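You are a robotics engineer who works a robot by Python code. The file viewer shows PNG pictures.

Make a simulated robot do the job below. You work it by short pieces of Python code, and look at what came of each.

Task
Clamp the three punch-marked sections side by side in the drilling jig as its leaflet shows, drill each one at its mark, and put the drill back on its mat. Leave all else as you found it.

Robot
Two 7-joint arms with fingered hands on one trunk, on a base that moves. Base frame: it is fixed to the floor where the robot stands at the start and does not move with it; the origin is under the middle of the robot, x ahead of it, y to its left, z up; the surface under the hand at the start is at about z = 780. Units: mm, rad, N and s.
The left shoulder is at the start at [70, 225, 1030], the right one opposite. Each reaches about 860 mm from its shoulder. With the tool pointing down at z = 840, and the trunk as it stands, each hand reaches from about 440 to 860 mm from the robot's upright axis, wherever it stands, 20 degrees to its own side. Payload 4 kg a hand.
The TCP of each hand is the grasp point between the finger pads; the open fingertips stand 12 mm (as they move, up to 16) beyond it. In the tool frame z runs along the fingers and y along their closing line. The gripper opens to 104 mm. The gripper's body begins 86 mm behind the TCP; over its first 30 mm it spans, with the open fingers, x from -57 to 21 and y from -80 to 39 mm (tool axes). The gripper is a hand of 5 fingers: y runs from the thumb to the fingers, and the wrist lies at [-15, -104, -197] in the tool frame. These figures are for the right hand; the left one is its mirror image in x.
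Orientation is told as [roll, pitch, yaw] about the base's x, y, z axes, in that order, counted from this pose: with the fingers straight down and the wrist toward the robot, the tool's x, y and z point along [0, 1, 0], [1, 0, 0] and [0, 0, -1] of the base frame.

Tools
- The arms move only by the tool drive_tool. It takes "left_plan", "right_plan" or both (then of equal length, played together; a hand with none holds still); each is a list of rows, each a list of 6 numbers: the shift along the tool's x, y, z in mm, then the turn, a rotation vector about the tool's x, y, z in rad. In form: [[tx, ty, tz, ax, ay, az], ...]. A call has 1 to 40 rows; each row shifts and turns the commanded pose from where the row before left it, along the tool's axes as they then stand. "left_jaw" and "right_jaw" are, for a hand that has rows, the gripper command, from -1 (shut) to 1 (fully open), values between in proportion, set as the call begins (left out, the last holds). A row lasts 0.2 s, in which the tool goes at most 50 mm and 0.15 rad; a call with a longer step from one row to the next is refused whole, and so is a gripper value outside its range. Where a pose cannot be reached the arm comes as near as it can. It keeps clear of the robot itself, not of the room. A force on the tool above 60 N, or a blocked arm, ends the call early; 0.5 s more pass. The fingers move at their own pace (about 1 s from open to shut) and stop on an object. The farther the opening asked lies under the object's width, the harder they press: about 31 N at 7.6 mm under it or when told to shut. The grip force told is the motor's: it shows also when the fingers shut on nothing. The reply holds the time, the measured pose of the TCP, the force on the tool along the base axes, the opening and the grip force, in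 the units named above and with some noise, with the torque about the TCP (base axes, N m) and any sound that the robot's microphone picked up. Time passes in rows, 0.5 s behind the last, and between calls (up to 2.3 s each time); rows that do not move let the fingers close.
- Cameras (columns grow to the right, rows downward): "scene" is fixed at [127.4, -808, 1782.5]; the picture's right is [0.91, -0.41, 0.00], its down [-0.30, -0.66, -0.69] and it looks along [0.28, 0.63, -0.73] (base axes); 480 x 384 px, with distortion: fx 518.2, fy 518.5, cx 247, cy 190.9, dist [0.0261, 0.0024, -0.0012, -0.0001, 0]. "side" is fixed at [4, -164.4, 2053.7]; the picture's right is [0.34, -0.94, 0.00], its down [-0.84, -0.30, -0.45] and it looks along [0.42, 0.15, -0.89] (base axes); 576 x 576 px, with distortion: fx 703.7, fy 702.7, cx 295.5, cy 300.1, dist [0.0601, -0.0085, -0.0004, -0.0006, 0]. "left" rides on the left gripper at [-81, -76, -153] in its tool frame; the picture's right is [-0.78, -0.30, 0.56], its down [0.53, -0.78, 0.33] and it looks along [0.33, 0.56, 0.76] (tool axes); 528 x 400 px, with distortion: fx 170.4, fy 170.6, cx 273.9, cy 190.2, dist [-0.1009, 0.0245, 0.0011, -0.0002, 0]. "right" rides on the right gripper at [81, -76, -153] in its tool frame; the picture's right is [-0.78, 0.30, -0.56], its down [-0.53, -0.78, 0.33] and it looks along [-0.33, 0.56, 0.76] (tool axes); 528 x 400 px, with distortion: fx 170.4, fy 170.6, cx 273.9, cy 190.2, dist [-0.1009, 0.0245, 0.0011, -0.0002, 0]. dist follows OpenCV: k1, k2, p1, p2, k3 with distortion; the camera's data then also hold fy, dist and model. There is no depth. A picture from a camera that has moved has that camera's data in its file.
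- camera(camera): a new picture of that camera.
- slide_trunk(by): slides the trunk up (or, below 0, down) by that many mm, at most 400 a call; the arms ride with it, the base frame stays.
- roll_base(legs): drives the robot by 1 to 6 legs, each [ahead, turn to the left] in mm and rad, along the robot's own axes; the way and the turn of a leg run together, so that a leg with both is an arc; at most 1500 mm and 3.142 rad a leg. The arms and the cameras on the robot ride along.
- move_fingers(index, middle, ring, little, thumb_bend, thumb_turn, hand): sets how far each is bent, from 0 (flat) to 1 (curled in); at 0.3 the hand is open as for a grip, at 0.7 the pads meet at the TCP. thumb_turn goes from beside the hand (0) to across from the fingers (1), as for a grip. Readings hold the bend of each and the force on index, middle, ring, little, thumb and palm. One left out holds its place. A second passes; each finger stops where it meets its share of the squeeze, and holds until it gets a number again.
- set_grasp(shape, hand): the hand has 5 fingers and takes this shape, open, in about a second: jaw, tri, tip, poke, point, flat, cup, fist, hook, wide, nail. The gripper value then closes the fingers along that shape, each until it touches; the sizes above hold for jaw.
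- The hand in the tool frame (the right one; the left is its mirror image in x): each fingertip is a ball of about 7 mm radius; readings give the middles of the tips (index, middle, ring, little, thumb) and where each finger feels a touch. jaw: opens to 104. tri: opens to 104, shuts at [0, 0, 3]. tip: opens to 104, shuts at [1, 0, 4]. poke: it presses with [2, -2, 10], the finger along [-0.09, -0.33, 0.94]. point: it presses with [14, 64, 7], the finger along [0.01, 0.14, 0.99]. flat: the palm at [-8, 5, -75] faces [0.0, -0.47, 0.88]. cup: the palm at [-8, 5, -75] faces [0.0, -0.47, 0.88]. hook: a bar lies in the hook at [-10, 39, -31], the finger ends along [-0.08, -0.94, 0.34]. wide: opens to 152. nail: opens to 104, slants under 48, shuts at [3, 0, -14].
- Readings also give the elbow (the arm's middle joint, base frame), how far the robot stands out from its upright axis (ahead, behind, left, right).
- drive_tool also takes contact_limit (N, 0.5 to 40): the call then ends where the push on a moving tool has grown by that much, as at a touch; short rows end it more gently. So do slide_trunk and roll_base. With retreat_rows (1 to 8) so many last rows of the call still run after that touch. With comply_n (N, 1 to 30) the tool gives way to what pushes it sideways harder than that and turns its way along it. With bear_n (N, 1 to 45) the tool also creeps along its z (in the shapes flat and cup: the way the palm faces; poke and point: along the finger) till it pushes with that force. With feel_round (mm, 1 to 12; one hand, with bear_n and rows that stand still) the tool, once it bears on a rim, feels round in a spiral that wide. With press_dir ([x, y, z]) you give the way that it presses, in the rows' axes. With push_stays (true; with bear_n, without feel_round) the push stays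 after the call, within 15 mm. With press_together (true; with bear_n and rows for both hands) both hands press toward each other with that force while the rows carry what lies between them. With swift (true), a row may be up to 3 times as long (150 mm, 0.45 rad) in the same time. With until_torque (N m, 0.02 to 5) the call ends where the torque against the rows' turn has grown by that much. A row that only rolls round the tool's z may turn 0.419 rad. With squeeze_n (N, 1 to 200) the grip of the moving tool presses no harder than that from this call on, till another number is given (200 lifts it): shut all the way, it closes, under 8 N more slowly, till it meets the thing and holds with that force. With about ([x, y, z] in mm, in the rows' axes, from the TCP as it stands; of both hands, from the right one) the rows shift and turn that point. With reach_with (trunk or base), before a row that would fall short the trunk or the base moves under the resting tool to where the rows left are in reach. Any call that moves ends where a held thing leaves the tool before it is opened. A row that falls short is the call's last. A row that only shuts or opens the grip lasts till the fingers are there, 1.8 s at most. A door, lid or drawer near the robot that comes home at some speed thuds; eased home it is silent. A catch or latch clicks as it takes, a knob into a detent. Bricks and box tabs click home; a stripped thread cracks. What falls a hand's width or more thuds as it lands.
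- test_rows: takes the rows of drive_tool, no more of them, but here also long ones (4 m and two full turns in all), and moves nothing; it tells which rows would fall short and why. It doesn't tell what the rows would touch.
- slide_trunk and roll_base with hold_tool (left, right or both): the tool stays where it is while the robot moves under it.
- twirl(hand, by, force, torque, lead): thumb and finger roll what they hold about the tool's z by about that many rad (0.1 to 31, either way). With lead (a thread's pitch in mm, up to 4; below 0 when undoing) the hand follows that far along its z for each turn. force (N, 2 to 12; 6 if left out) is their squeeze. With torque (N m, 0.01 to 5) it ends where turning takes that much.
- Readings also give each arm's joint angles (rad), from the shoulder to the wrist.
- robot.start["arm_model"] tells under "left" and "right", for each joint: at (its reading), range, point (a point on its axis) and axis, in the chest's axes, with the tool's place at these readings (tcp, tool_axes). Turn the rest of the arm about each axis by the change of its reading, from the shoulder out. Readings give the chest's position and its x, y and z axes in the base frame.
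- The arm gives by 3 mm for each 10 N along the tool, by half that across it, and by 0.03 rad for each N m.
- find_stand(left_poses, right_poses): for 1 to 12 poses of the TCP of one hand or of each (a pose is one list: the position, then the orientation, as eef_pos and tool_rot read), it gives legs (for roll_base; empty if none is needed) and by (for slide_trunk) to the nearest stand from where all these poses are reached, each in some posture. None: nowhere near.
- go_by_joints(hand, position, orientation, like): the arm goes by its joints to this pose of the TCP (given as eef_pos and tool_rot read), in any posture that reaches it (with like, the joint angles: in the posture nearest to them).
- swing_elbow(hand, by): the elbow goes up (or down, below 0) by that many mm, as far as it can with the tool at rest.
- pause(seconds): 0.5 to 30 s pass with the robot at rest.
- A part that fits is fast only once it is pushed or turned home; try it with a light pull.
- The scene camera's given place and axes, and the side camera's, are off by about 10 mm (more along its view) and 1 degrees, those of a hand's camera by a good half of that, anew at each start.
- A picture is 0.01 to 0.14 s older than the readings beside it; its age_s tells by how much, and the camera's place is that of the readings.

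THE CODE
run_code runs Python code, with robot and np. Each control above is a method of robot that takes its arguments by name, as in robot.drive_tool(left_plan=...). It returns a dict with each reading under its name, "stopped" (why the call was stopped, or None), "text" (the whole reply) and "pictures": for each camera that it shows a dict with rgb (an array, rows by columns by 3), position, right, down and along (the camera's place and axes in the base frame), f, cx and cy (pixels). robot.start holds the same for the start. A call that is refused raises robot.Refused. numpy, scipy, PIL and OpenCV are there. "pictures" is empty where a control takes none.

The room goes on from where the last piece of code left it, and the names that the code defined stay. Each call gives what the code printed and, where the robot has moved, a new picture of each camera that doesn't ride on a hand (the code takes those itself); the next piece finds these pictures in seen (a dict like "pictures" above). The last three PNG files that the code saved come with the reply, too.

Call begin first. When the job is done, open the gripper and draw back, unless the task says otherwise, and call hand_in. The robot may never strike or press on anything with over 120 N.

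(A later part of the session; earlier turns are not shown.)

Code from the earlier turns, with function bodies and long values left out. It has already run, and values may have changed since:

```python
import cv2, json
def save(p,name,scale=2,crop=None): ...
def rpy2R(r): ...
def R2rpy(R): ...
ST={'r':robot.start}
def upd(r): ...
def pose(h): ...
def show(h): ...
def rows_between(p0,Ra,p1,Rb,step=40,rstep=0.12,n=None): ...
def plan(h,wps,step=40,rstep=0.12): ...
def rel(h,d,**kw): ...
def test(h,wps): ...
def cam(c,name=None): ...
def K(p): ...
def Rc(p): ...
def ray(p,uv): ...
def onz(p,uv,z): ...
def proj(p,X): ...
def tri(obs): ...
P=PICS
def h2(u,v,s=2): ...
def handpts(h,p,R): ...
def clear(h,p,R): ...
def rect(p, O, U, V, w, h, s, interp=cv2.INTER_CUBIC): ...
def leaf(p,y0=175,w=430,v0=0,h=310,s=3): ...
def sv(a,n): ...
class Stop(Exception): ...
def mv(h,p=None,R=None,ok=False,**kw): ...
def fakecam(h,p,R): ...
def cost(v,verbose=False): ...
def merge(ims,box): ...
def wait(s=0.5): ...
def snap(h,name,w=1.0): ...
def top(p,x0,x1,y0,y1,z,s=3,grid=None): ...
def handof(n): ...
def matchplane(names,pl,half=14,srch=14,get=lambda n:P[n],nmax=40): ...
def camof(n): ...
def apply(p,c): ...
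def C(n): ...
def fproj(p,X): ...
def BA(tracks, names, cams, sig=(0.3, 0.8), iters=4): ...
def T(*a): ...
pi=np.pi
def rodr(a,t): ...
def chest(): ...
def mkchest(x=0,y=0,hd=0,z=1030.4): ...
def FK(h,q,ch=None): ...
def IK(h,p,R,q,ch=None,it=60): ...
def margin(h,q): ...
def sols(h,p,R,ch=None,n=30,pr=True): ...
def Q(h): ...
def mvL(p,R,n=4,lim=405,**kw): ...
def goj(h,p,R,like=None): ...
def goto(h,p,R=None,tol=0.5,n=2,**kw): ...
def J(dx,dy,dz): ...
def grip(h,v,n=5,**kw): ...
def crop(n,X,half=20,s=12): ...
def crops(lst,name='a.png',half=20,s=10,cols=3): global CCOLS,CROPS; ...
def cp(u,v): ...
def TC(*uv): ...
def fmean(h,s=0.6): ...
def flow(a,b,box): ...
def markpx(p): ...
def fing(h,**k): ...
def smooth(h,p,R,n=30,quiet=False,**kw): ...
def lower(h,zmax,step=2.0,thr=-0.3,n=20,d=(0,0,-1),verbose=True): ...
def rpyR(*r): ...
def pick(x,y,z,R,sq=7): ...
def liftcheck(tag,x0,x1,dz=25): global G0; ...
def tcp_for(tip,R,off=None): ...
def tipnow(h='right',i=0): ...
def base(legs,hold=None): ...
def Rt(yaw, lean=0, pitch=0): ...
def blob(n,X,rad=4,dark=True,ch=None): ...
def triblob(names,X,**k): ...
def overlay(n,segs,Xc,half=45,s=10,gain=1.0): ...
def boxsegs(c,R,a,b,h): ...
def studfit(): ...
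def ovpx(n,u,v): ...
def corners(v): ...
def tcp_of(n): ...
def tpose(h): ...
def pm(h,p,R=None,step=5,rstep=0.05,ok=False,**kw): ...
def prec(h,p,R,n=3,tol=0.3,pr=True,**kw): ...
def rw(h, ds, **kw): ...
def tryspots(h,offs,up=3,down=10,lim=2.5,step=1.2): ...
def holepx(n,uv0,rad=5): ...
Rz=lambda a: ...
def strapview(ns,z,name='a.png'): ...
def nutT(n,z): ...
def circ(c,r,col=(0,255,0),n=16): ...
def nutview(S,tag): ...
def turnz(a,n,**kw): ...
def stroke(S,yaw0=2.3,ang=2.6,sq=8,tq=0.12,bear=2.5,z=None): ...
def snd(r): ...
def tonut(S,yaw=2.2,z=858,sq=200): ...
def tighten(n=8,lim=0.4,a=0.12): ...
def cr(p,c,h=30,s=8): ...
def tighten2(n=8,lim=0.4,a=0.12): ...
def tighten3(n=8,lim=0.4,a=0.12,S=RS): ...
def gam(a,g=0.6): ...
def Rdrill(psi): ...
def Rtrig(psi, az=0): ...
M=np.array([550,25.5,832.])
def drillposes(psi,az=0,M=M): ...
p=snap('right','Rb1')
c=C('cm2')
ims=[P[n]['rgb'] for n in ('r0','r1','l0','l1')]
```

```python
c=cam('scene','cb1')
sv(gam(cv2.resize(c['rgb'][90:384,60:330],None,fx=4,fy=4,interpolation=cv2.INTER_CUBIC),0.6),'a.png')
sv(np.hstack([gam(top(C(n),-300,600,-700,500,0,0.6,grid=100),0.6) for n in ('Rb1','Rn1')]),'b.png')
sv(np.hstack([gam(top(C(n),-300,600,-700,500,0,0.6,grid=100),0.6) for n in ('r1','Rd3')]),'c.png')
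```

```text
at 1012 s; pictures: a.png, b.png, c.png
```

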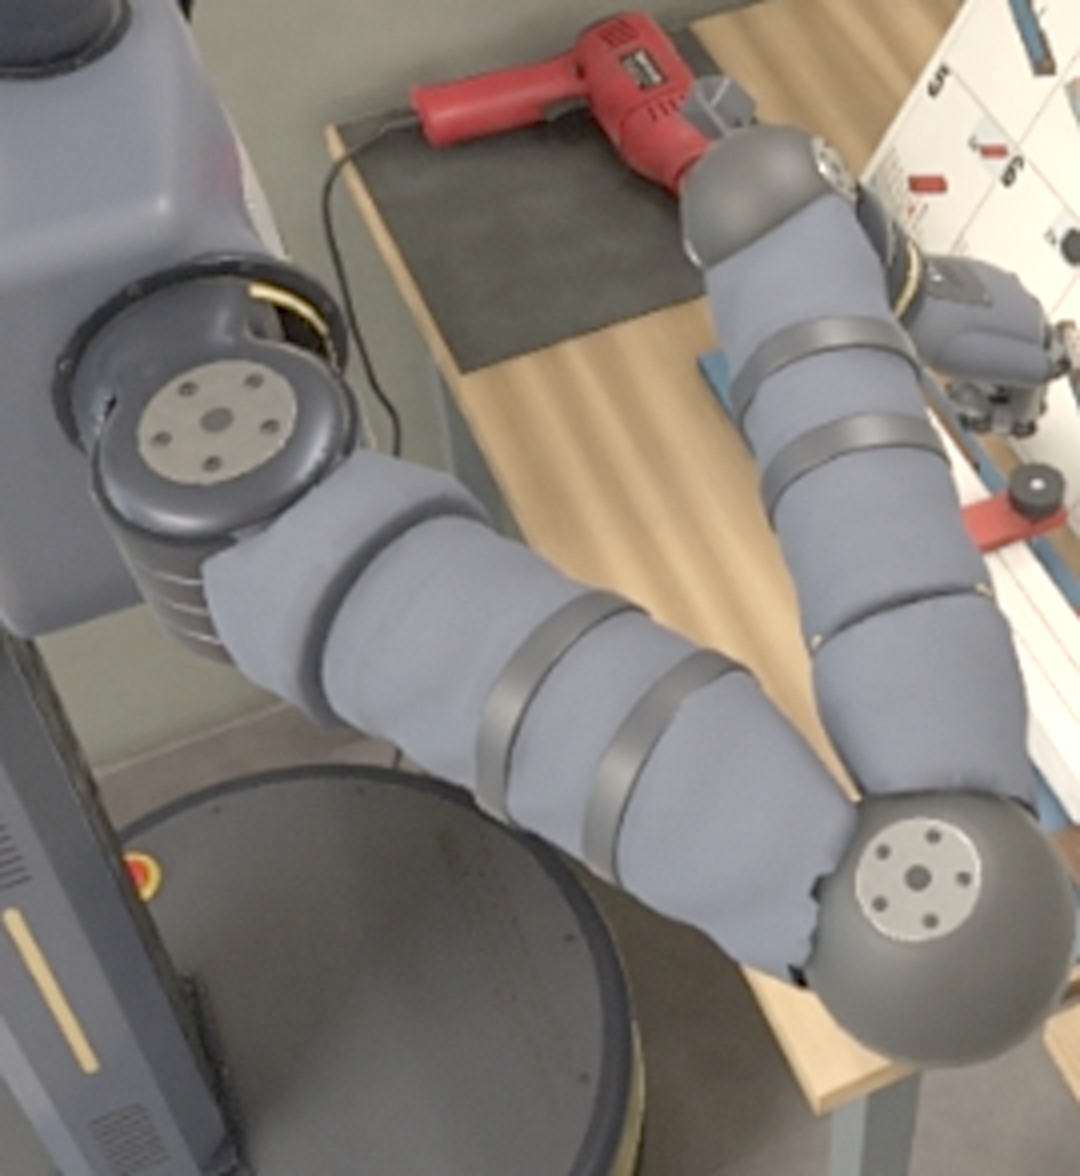

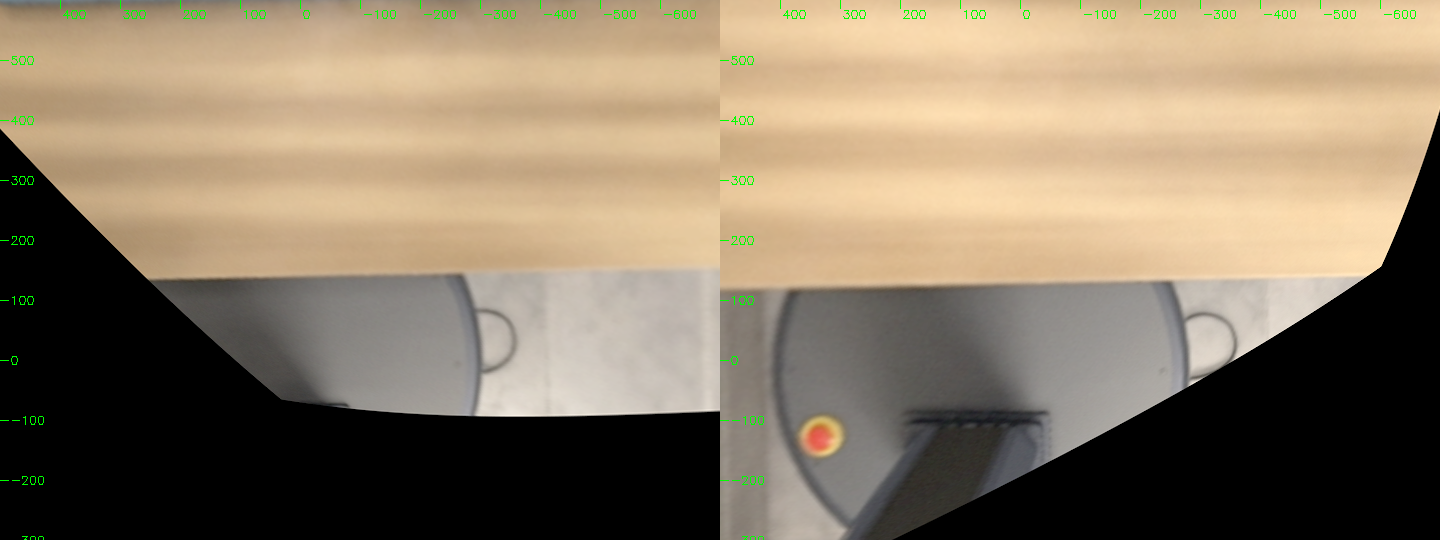

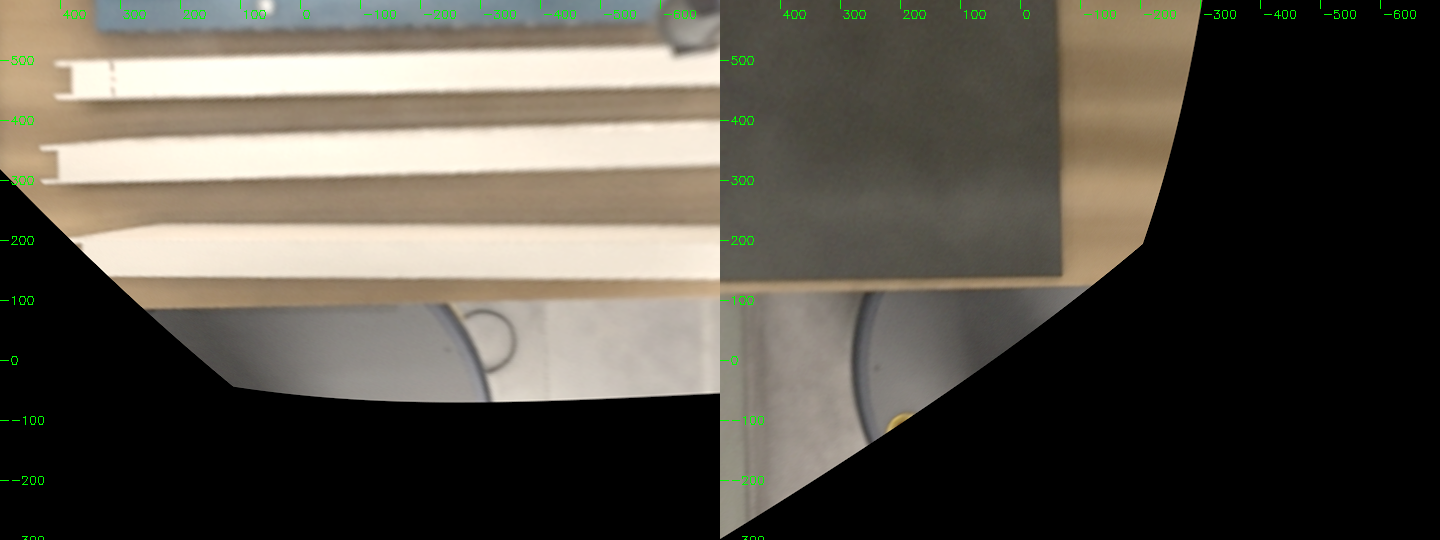

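```python
base([[-195,0]])
base([[0,-0.45]])
p=snap('right','Rb2',0.5); save(p,'a.png',2)
```

```text
[-111.5, 2.5, -0.005] [-112.6, 0.7, 1134.1] Lelbow [224.7, 300.1, 1314.9] Relbow [120.4, -511.0, 1150.5] [427.4, 43.9, 1295.2] [296.4, -200.0, 1001.3]
[-107.3, -0.5, -0.46] [-108.4, 0.6, 1134.0] Lelbow [321.3, 118.3, 1317.5] Relbow [-128.0, -566.0, 1151.8] [393.1, -200.2, 1291.9] [169.0, -360.4, 998.6]
at 1016 s; pictures: scene, side, a.png
```

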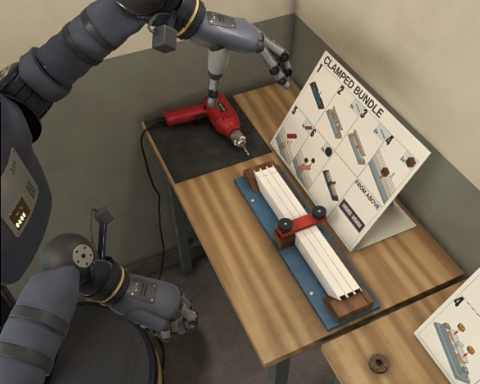

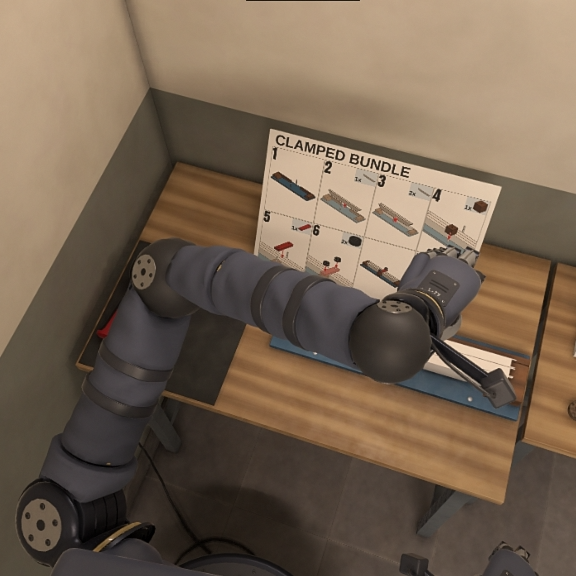

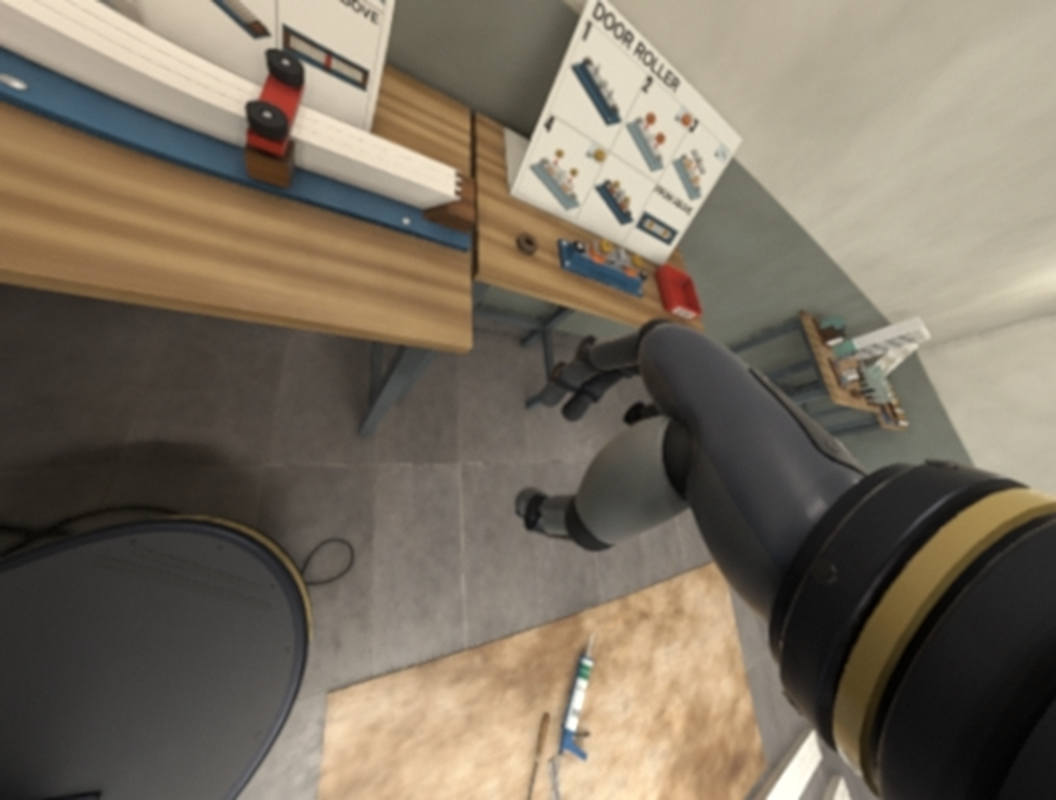

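```python
sv(gam(top(C('Rb2'),-900,600,-2000,400,0,0.5,grid=100),0.7),'a.png')
print(ST['r']['stands out'],C('Rb2')['position'])
```

```text
[609.0, 270.0, 371.0, 578.0] [ 137.449 -252.976 1153.478]
at 1016 s; pictures: a.png
```

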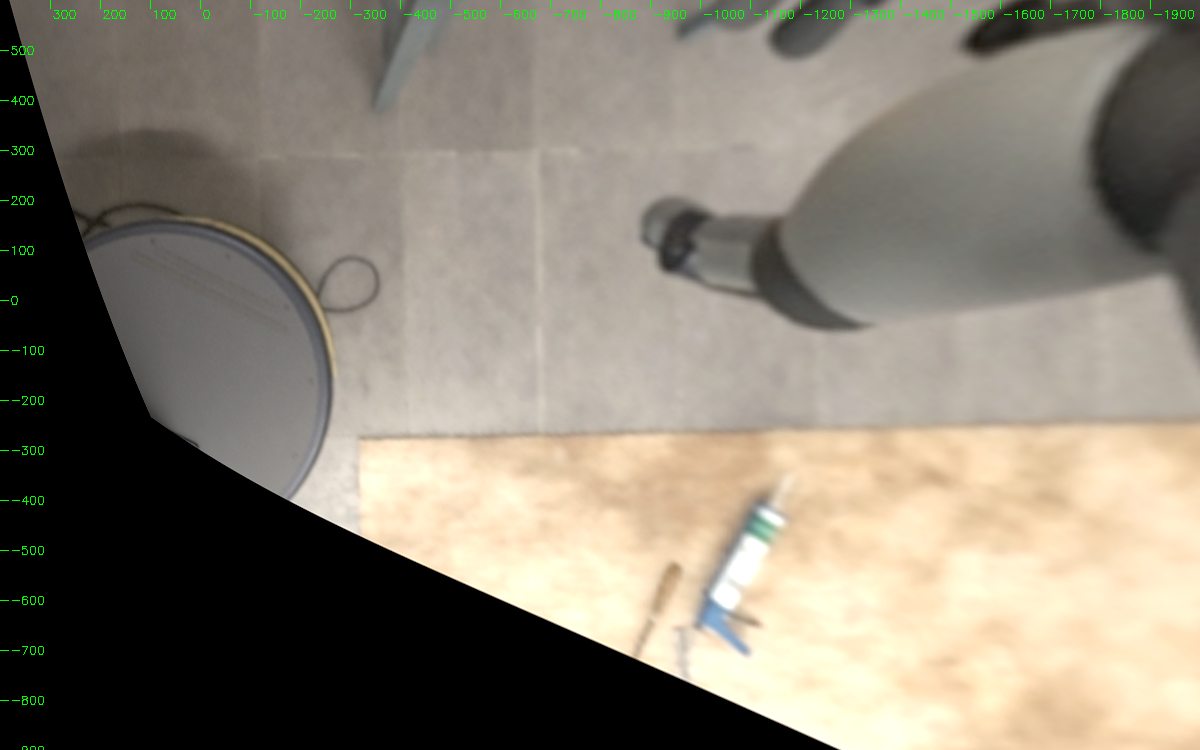

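```python
base([[222,0]])
base([[0,0.46]])
base([[0,0.25]])
```

```text
[84.2, -95.9, -0.462] [86.0, -95.3, 1133.2] Lelbow [515.8, 21.9, 1317.9] Relbow [65.4, -655.7, 1150.6] [587.5, -297.6, 1292.1] [362.3, -457.6, 1000.8]
[87.3, -94.5, 0.0] [85.3, -97.5, 1133.5] Lelbow [419.0, 202.4, 1317.7] Relbow [316.2, -610.8, 1152.8] [624.8, -52.2, 1292.5] [495.6, -296.4, 999.5]
[85.4, -97.1, 0.246] [85.6, -97.7, 1133.5] Lelbow [332.8, 272.8, 1320.7] Relbow [433.7, -534.0, 1151.9] [598.0, 77.2, 1292.5] [531.2, -190.8, 999.1]
at 1021 s; pictures: scene, side
```

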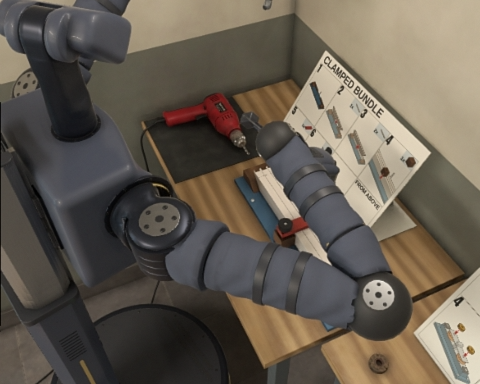

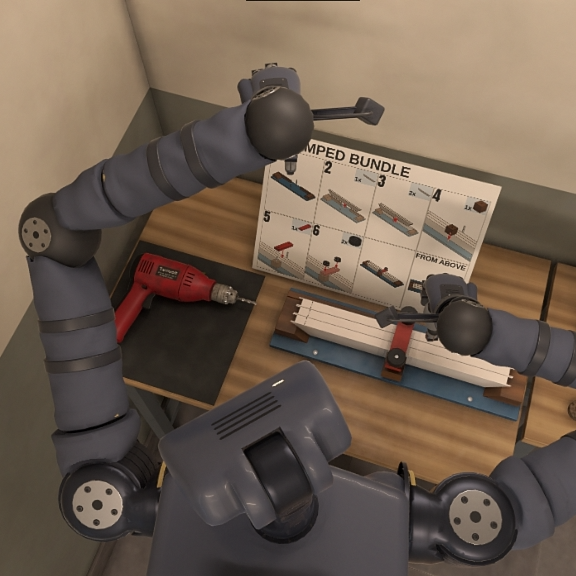

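```python
base([[0,0.18]],'left')
base([[0,0.17]],'left')
base([[-105,0]])
print(Q('left'),Q('right'))
ch=chest()
for psi in (0.2,0.4):
    pr,R,pl,RL=drillposes(psi)
    print('psi',psi,'right'); sols('right',pr,R,ch,n=20,pr=5)
    print('left'); sols('left',pl,RL,ch,n=30,pr=8)
```

```text
[83.8, -98.4, 0.429] [85.3, -94.7, 1133.2] Lelbow [300.8, 253.8, 1322.9] Relbow [511.9, -460.5, 1146.7] [597.6, 82.0, 1291.1] [541.0, -106.0, 999.8]
[84.9, -97.5, 0.604] [86.8, -96.5, 1133.5] Lelbow [273.7, 226.3, 1316.4] Relbow [568.2, -384.9, 1148.8] [598.1, 80.9, 1291.7] [536.1, -28.5, 997.9]
[-3.1, -155.1, 0.601] [-1.4, -155.6, 1133.7] Lelbow [183.7, 166.5, 1318.6] Relbow [480.2, -447.3, 1148.5] [509.8, 21.0, 1291.2] [449.3, -88.6, 997.6]
[ 2.159 -0.14  -1.211  1.1    1.211 -1.7    1.07 ] [ 1.637  1.115 -1.358  2.489  1.175 -1.578  1.342]
psi 0.2 right
[ 0.85  1.15 -1.23  2.08  2.41  0.41  0.36] m0.43 elbow [ 448. -476. 1038.] wrist [ 483. -172.  987.]
[ 0.12  0.28  0.03  2.08 -2.19  0.72 -2.05] m0.43 elbow [ 285. -345.  822.] wrist [ 483. -172.  987.]
[ 0.17 -0.03  0.23  2.08 -2.2   0.99 -2.31] m0.37 elbow [ 241. -256.  811.] wrist [ 483. -172.  987.]
[ 1.71  1.08 -2.26  2.08 -0.95 -0.72 -2.29] m0.31 elbow [ 484. -440. 1145.] wrist [ 483. -172.  987.]
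[ 0.6   1.09 -0.92  2.08  2.61  0.33  0.07] m0.25 elbow [ 431. -478. 1003.] wrist [ 483. -172.  987.]
left
[ 1.67  0.34 -1.64  1.42 -0.66  1.03 -1.14] m0.75 elbow [ 137.  324. 1164.] wrist [ 422.  201. 1158.]
[ 1.55  0.34 -1.46  1.42 -0.84  1.12 -1.04] m0.74 elbow [ 138.  325. 1129.] wrist [ 422.  201. 1159.]
[ 1.51  0.34 -1.4   1.43 -0.9   1.15 -1.01] m0.74 elbow [ 139.  324. 1116.] wrist [ 422.  201. 1158.]
[ 1.43  0.32 -1.28  1.42  2.13 -1.21  2.18] m0.72 elbow [ 142.  319. 1095.] wrist [ 422.  201. 1158.]
[ 1.3   0.27 -1.08  1.42 -1.19  1.34 -0.89] m0.67 elbow [ 147.  305. 1056.] wrist [ 422.  201. 1158.]
[ 1.14  0.16 -0.81  1.42  1.72 -1.54  2.3 ] m0.47 elbow [ 159.  272. 1009.] wrist [ 422.  201. 1158.]
[ 1.68  0.34 -1.66  1.42  2.5  -1.03  1.99] m0.36 elbow [ 137.  324. 1167.] wrist [ 422.  201. 1158.]
[ 1.05  0.05 -0.63  1.42  1.57 -1.68  2.31] m0.33 elbow [168. 241. 983.] wrist [ 422.  201. 1158.]
psi 0.4 right
[ 0.75  1.14 -1.05  1.96 -1.64 -0.11 -1.89] m0.55 elbow [ 442. -478. 1027.] wrist [ 524. -181.  987.]
[ 0.24  0.72 -0.25  1.96 -1.68  0.43 -2.18] m0.55 elbow [ 369. -434.  894.] wrist [ 524. -181.  987.]
[ 0.57  1.08 -0.82  1.96  0.41  0.01  2.28] m0.55 elbow [ 429. -477.  998.] wrist [ 524. -181.  987.]
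[ 0.57  1.08 -0.82  1.96  0.49  0.01  2.21] m0.55 elbow [ 429. -477.  998.] wrist [ 524. -181.  987.]
[ 0.59  1.08 -0.84  1.96  1.02  0.02  1.67] m0.55 elbow [ 430. -477. 1001.] wrist [ 524. -181.  987.]
left
[ 1.15  0.23 -0.91  1.61 -1.5   1.32 -0.58] m0.63 elbow [ 143.  289. 1011.] wrist [ 389.  172. 1158.]
[ 1.59  0.39 -1.52  1.61  2.17 -0.87  2.38] m0.62 elbow [ 126.  335. 1141.] wrist [ 389.  172. 1158.]
[ 1.55  0.39 -1.47  1.61  2.12 -0.9   2.41] m0.59 elbow [ 126.  334. 1131.] wrist [ 389.  172. 1158.]
[ 1.68  0.39 -1.65  1.61  2.31 -0.8   2.31] m0.56 elbow [ 124.  334. 1168.] wrist [ 389.  172. 1158.]
[ 1.33  0.34 -1.18  1.61  1.86 -1.11  2.52] m0.48 elbow [ 133.  321. 1067.] wrist [ 389.  172. 1158.]
[ 1.31  0.33 -1.14  1.61  1.83 -1.13  2.53] m0.47 elbow [ 134.  318. 1060.] wrist [ 389.  172. 1158.]
[ 1.74  0.39 -1.71  1.61  2.39 -0.76  2.26] m0.47 elbow [ 124.  332. 1182.] wrist [ 389.  172. 1158.]
[ 1.3   0.32 -1.13  1.61  1.82 -1.14  2.53] m0.47 elbow [ 134.  317. 1057.] wrist [ 389.  172. 1158.]
at 1028 s; pictures: scene, side
```

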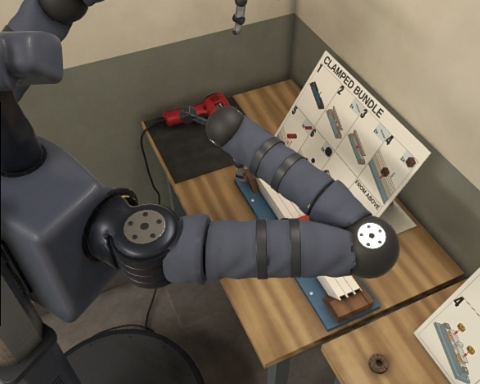

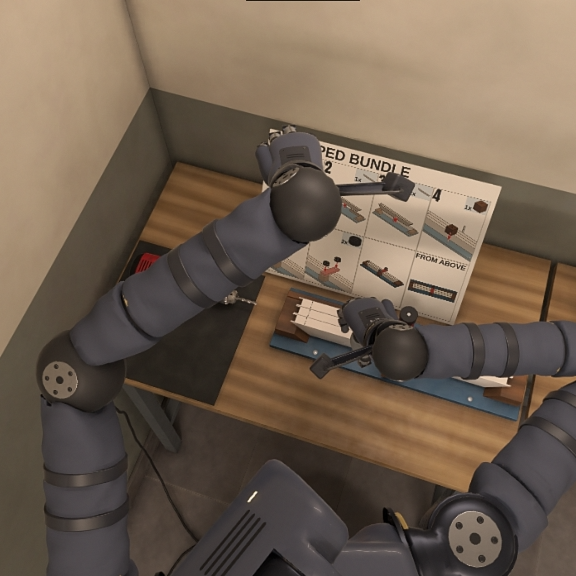

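```python
smooth('right',(520,-260,1000),Rt(0.5,0),n=14); print(ST['r']['right_elbow'])
PSI=0.25
RL=Rtrig(PSI)
s=sols('left',(470,20,1130),RL,chest(),n=30,pr=4)
like=[q for q in s if q[5]>0][0]
goj('left',(470,20,1130),RL,like=like)
```

```text
right t 1030.8 pos [518.2, -260.4, 1001.4] rot [0.005, -0.001, 0.503] F [-0.1, 0.0, 0.4] T [0.02, 0.01, 0.01] gap 47.3 gf 0.1 ff [0.0, 0.0, 0.1, 0.0, 0.1, 0.0]
[318.1, -605.6, 1135.7]
[ 1.81  0.38 -1.61  1.43 -0.59  1.08 -1.03] m0.78 elbow [ 121.  326. 1206.] wrist [ 407.  207. 1234.]
[ 1.63  0.36 -1.33  1.43 -0.86  1.21 -0.88] m0.76 elbow [ 132.  327. 1153.] wrist [ 407.  207. 1234.]
[ 2.11  0.3  -2.07  1.43 -0.08  0.98 -1.37] m0.50 elbow [ 113.  293. 1288.] wrist [ 407.  207. 1234.]
[ 2.19  0.25 -2.19  1.43  0.08  0.98 -1.48] m0.37 elbow [ 113.  277. 1308.] wrist [ 407.  207. 1234.]
code128:6: UserWarning: Gimbal lock detected. Setting third angle to zero since it is not possible to uniquely determine all angles.
  goj('left',(470,20,1130),RL,like=like)
left t 1034.9 pos [469.8, 19.6, 1130.5] rot [-0.128, 1.568, 1.691] F [0.0, 0.1, -0.7] T [0.0, -0.03, 0.03] gap 103.9 gf 0.0 ff [0.0, 0.0, 0.0, 0.0, 0.0, 0.0]
[ 1.799  0.377 -1.593  1.431 -0.618  1.091 -1.021] [119.7, 326.6, 1202.9]
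at 1035 s; pictures: scene, side
```

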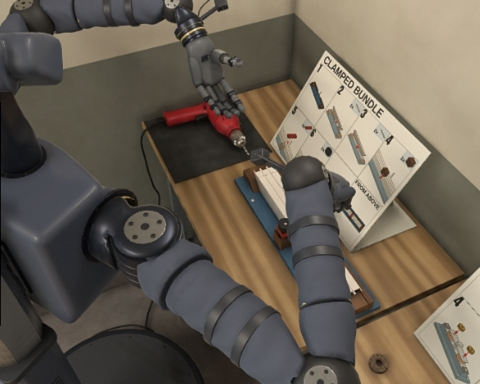

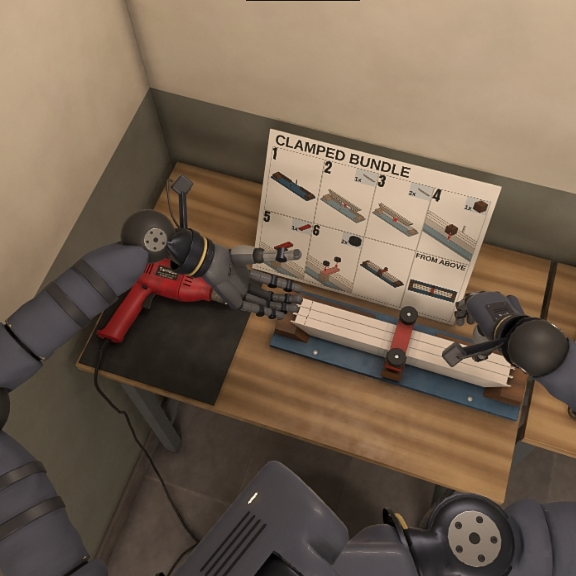

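```python
import warnings; warnings.filterwarnings('ignore')
e1=np.array([np.cos(PSI),np.sin(PSI),0]); e2=np.array([-np.sin(PSI),np.cos(PSI),0]); ez=np.array([0,0,1.])
pr,Rr_,pl,RL=drillposes(PSI)
smooth('left',pl,RL,n=10); p=snap('left','Lt0'); save(p,'a.png',2); print(ST['r']['left_elbow'])
VP=M-110*e1-60*e2+58*ez
smooth('left',VP+60*ez,RL,n=10); print(ST['r']['left_elbow'])
mv('left',VP,RL,contact_limit=4); p=snap('left','Lv0'); save(p,'b.png',2); print(ST['r']['left_elbow'],Q('left'))
sv(top(C('Lv0'),510,590,-10,70,832,10,grid=5),'c.png')
```

```text
left t 1037.2 pos [476.8, 5.7, 1054.2] rot [0.08, 1.57, 1.898] F [-0.2, 0.0, -0.5] T [0.02, -0.02, -0.02] gap 103.9 gf 0.1 ff [0.0, 0.1, 0.1, 0.0, 0.0, 0.1]
[133.8, 325.7, 1161.1]
left t 1040.5 pos [457.5, -59.5, 950.0] rot [0.265, 1.568, 2.085] F [-0.7, 0.2, 0.1] T [-0.01, 0.01, 0.01] gap 103.9 gf 0.1 ff [0.0, 0.0, 0.1, 0.1, 0.0, 0.0]
[151.7, 311.2, 1116.5]
left t 1043.6 pos [460.7, -60.8, 885.5] rot [3.12, 1.564, -1.338] F [0.4, 0.5, -0.8] T [-0.02, 0.01, 0.02] gap 103.9 gf 0.0 ff [0.0, 0.0, 0.0, 0.2, 0.0, 0.1]
[153.7, 303.9, 1074.5] [ 1.408  0.258 -1.791  1.518 -0.862  0.665 -1.141]
at 1045 s; pictures: scene, side, a.png, b.png, c.png
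```

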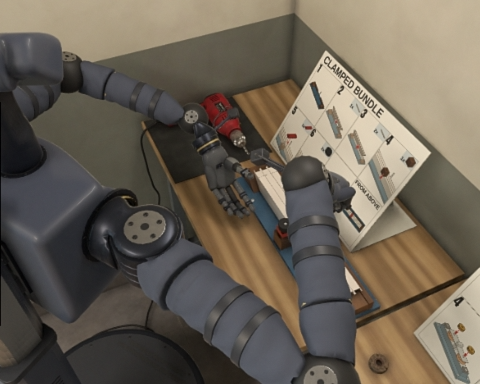

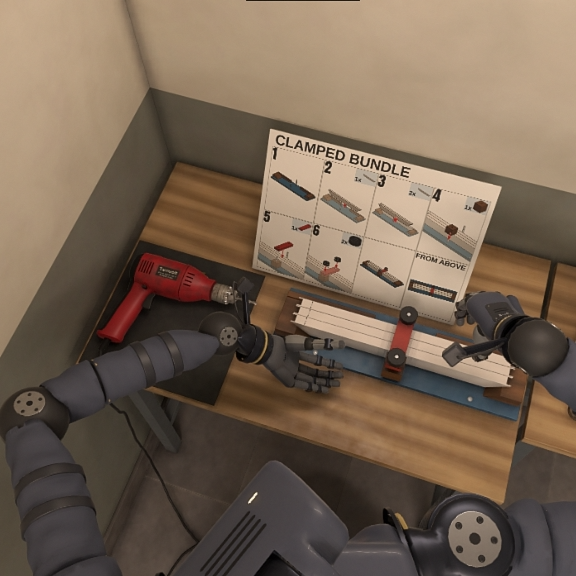

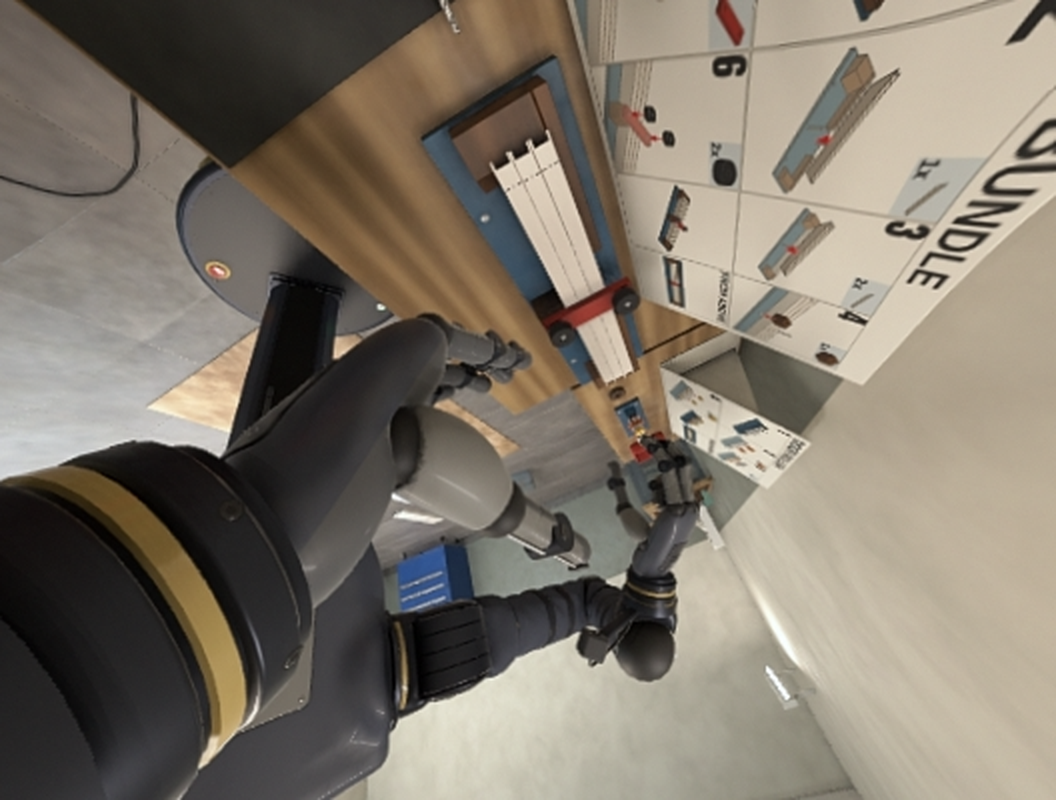

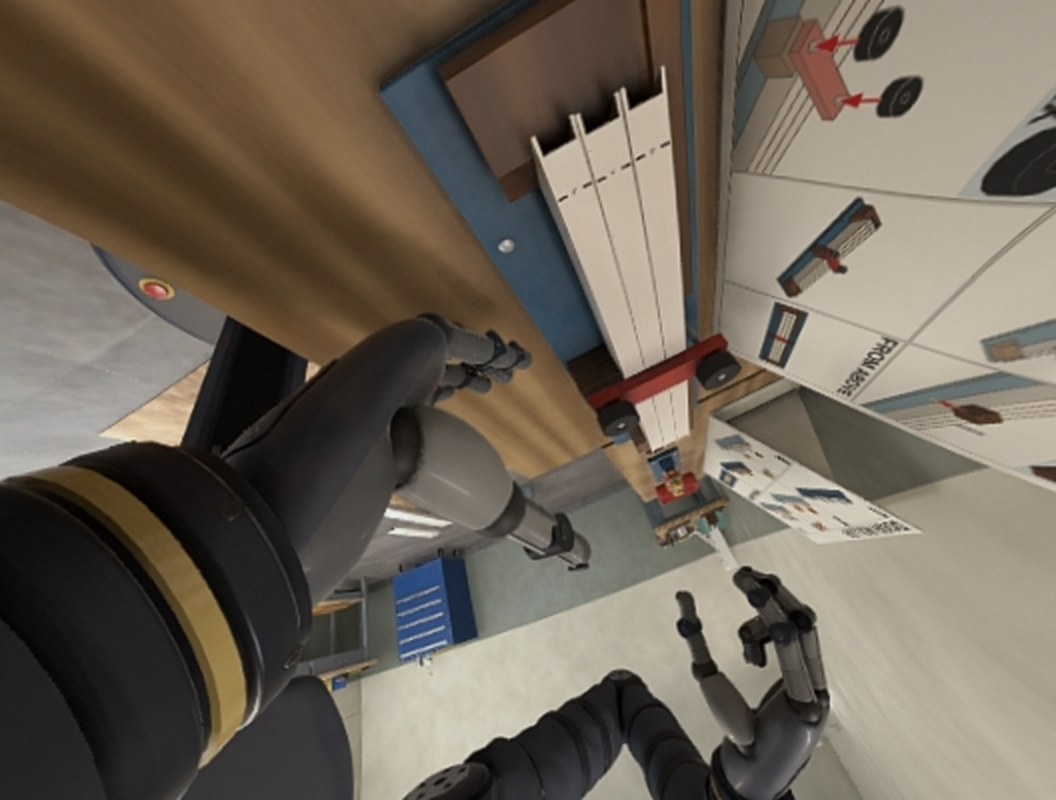

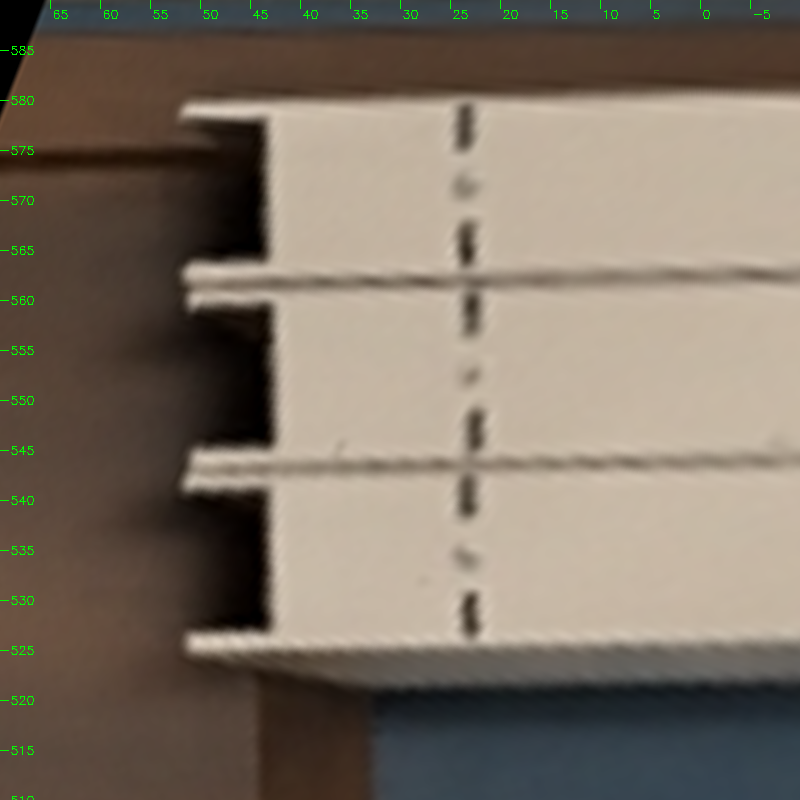

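```python
smooth('left',(470,20,1000),RL,n=10)
smooth('left',(480,40,1350),RL,n=16); print(ST['r']['left_elbow'],Q('left'))
r=upd(robot.set_grasp(shape='jaw',hand='right'))
grip('right',1,squeeze_n=200)
smooth('right',(560,-100,1000),Rt(0.4,0),n=12)
base([[108,0]],'both')
test('right',[((545,100,960),Rt(0.3,0)),((542,303,930),Rt(0,0)),((542,303,800),Rt(0,0))])
```

```text
left t 1047.1 pos [468.7, 20.3, 1004.3] rot [3.094, 1.567, -1.362] F [0.2, -0.2, -0.3] T [0.01, 0.0, 0.02] gap 103.9 gf 0.1 ff [0.0, 0.0, 0.0, 0.1, 0.1, 0.0]
left t 1051.3 pos [479.4, 39.2, 1348.8] rot [-0.832, 1.568, 0.981] F [0.6, -0.6, -0.8] T [-0.01, -0.02, 0.02] gap 103.9 gf 0.1 ff [0.1, 0.0, 0.0, 0.0, 0.0, 0.0]
[150.2, 246.7, 1301.2] [ 2.1    0.124 -1.431  0.77  -0.489  1.6   -0.946]
right t 1053.5 pos [518.8, -260.5, 1001.8] rot [0.003, -0.001, 0.503] F [-0.1, -0.7, -0.2] T [-0.01, 0.0, -0.01] gap 102.7 gf 0.1 ff [0.0, 0.1, 0.0, 0.0, 0.0, 0.1]
[0.33, 0.3, 0.3, 0.32, 0.33, 0.97] [[6.0, 54.1, 4.5], [-11.0, 59.6, 4.0], [-26.9, 59.4, -0.1], [-43.5, 54.5, -17.9], [-0.3, -59.1, 2.0]]
right t 1056.4 pos [560.9, -101.5, 998.8] rot [-0.005, 0.001, 0.401] F [0.2, 0.0, 0.1] T [-0.02, -0.02, -0.02] gap 102.7 gf 0.0 ff [0.1, 0.0, 0.1, 0.0, 0.0, 0.0]
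[72.5, -104.4, 0.6] [70.4, -107.2, 1136.8] Lelbow [168.1, 343.2, 1311.8] Relbow [513.8, -456.1, 1143.9] [479.9, 39.5, 1348.6] [561.9, -100.5, 999.2]
Traceback (most recent call last):
  File "code130", line 6, in <module>
    base([[108,0]],'both')
    ~~~~^^^^^^^^^^^^^^^^^^
  File "code63", line 7, in base
    if r['left_elbow'][1]>340: raise Stop('left elbow near wall')
                               ^^^^^^^^^^^^^^^^^^^^^^^^^^^^^^^^^^
Stop: left elbow near wall
at 1059 s; pictures: scene, side
```

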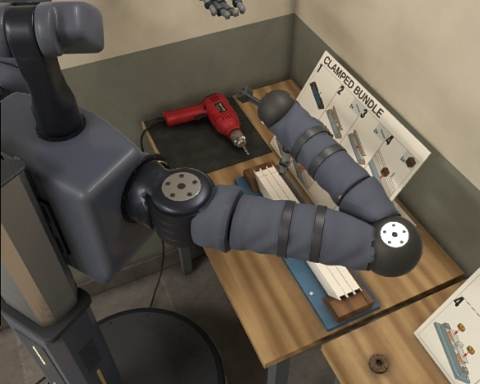

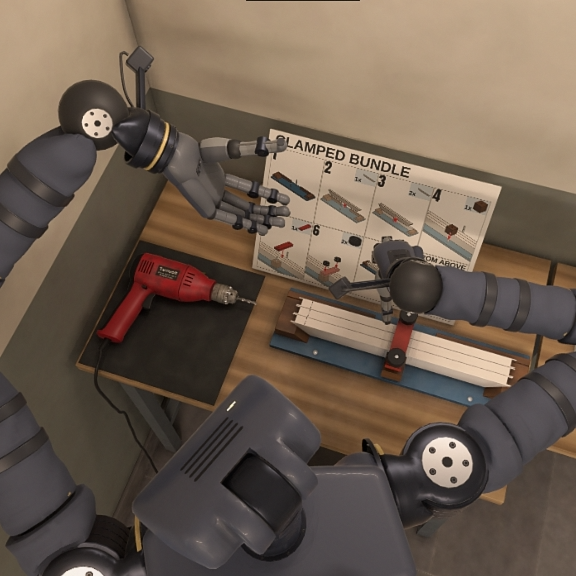

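```python
mvL((560,-50,1380),None,n=3,lim=1000)
print(ST['r']['robot x, y, heading'])
test('right',[((545,100,960),Rt(0.3,0)),((542,303,930),Rt(0,0)),((542,303,800),Rt(0,0))])
sols('right',(542,303,800),Rt(0,0),chest(),n=25,pr=4);sols('right',(542,303,930),Rt(0,0),chest(),n=25,pr=4)
```

```text
[190.8, 307.1, 1315.4] 344.0
[220.1, 271.3, 1321.9] 308.0
[241.2, 221.8, 1327.1] 308.0
left t 1062.3 pos [557.9, -50.7, 1379.9] rot [-0.72, 1.566, 1.092] F [0.0, 0.4, 0.1] T [0.05, -0.02, 0.02] gap 103.9 gf 0.0 ff [0.1, 0.1, 0.0, 0.0, 0.0, 0.0]
[72.4, -104.5, 0.6]
every row is in reach
right fingertips at the last pose, as now bent (base frame): [[597.0, 309.0, 796.0], [602.0, 292.0, 796.0], [602.0, 276.0, 800.0], [598.0, 260.0, 818.0], [484.0, 303.0, 798.0]]
[ 1.23 -0.16 -1.46  0.97 -2.58  1.62 -1.41] m0.24 elbow [ 467.  -20. 1022.] wrist [438. 288. 997.]
[ 1.21 -0.16 -1.43  0.97  0.53 -1.63  1.71] m0.24 elbow [ 465.  -21. 1018.] wrist [438. 288. 997.]
[ 1.38 -0.16 -1.73  0.97 -2.29  1.52 -1.29] m0.24 elbow [ 476.  -13. 1064.] wrist [438. 288. 997.]
[ 1.2  -0.16 -1.41  0.97 -2.64  1.63 -1.44] m0.23 elbow [ 464.  -21. 1015.] wrist [438. 288. 997.]
[ 1.61 -0.13 -1.63  1.08  1.   -1.68  1.78] m0.28 elbow [ 490.  -18. 1139.] wrist [ 437.  288. 1127.]
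[ 1.92 -0.23 -2.16  1.08 -1.57  1.34 -1.26] m0.17 elbow [ 454.   -6. 1227.] wrist [ 438.  288. 1127.]
[ 2.   -0.29 -2.31  1.08  1.74 -1.24  1.87] m0.11 elbow [ 433.    1. 1247.] wrist [ 438.  288. 1127.]
[ 1.07 -0.35 -0.71  1.08 -0.17 -1.93  1.22] m0.05 elbow [413.   7. 996.] wrist [ 438.  288. 1127.]
at 1062 s; pictures: scene, side
```

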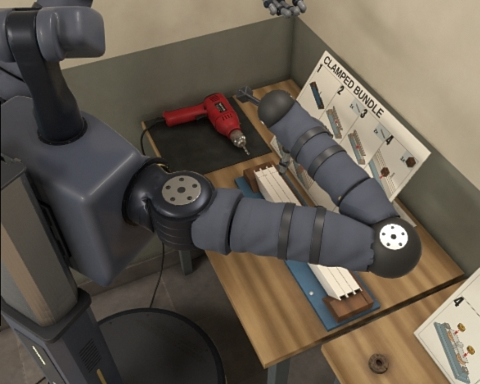

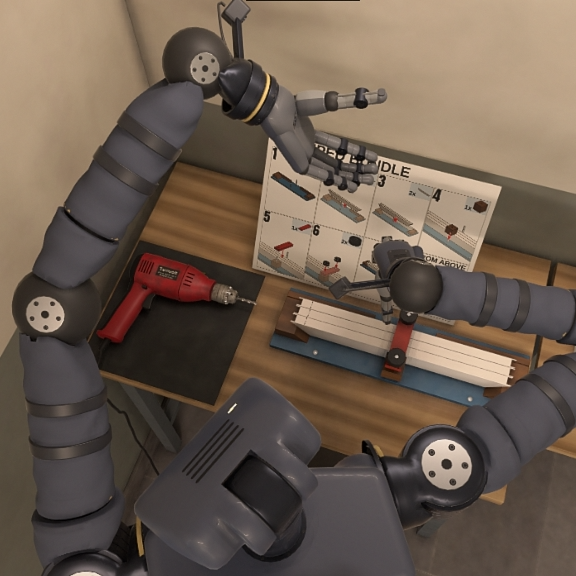

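```python
smooth('right',(545,100,950),Rt(0.3,0),n=14); print(ST['r']['right_elbow'])
smooth('right',(542,270,900),Rt(0.05,0),n=14); print(ST['r']['right_elbow'])
mv('right',(542,303,875),Rt(0,0),contact_limit=4)
p=snap('right','Rg0'); save(p,'a.png',2); print(ST['r']['right_elbow'],Q('right'),tpose('right')[0])
s=cam('side','sg0'); sv(gam(top(C('sg0'),360,680,100,440,830,3,grid=20)),'b.png')
F0=fmean('right'); print(F0)
```

```text
right t 1065.6 pos [543.2, 99.4, 949.7] rot [0.001, 0.004, 0.3] F [-0.1, 0.3, 0.5] T [0.01, 0.03, -0.03] gap 102.7 gf 0.0 ff [0.0, 0.0, 0.0, 0.1, 0.0, 0.1]
[585.6, -224.1, 1114.5]
right t 1068.8 pos [542.4, 270.2, 901.0] rot [0.001, 0.002, 0.056] F [0.1, 0.5, 0.7] T [0.02, 0.0, -0.01] gap 102.7 gf 0.1 ff [0.0, 0.0, 0.0, 0.0, 0.1, 0.0]
[515.9, -50.9, 1099.6]
right t 1071.0 pos [542.0, 304.8, 875.1] rot [-0.001, 0.0, -0.005] F [-0.1, 0.2, -0.2] T [0.05, -0.03, 0.0] gap 102.7 gf 0.1 ff [0.0, 0.1, 0.1, 0.0, 0.0, 0.0]
[484.2, -19.3, 1083.1] [ 1.438 -0.133 -1.553  1.051  0.805 -1.676  1.77 ] [541.806 303.851 875.418]
[ 0.31  0.03 -0.21]
at 1073 s; pictures: scene, side, a.png, b.png
```

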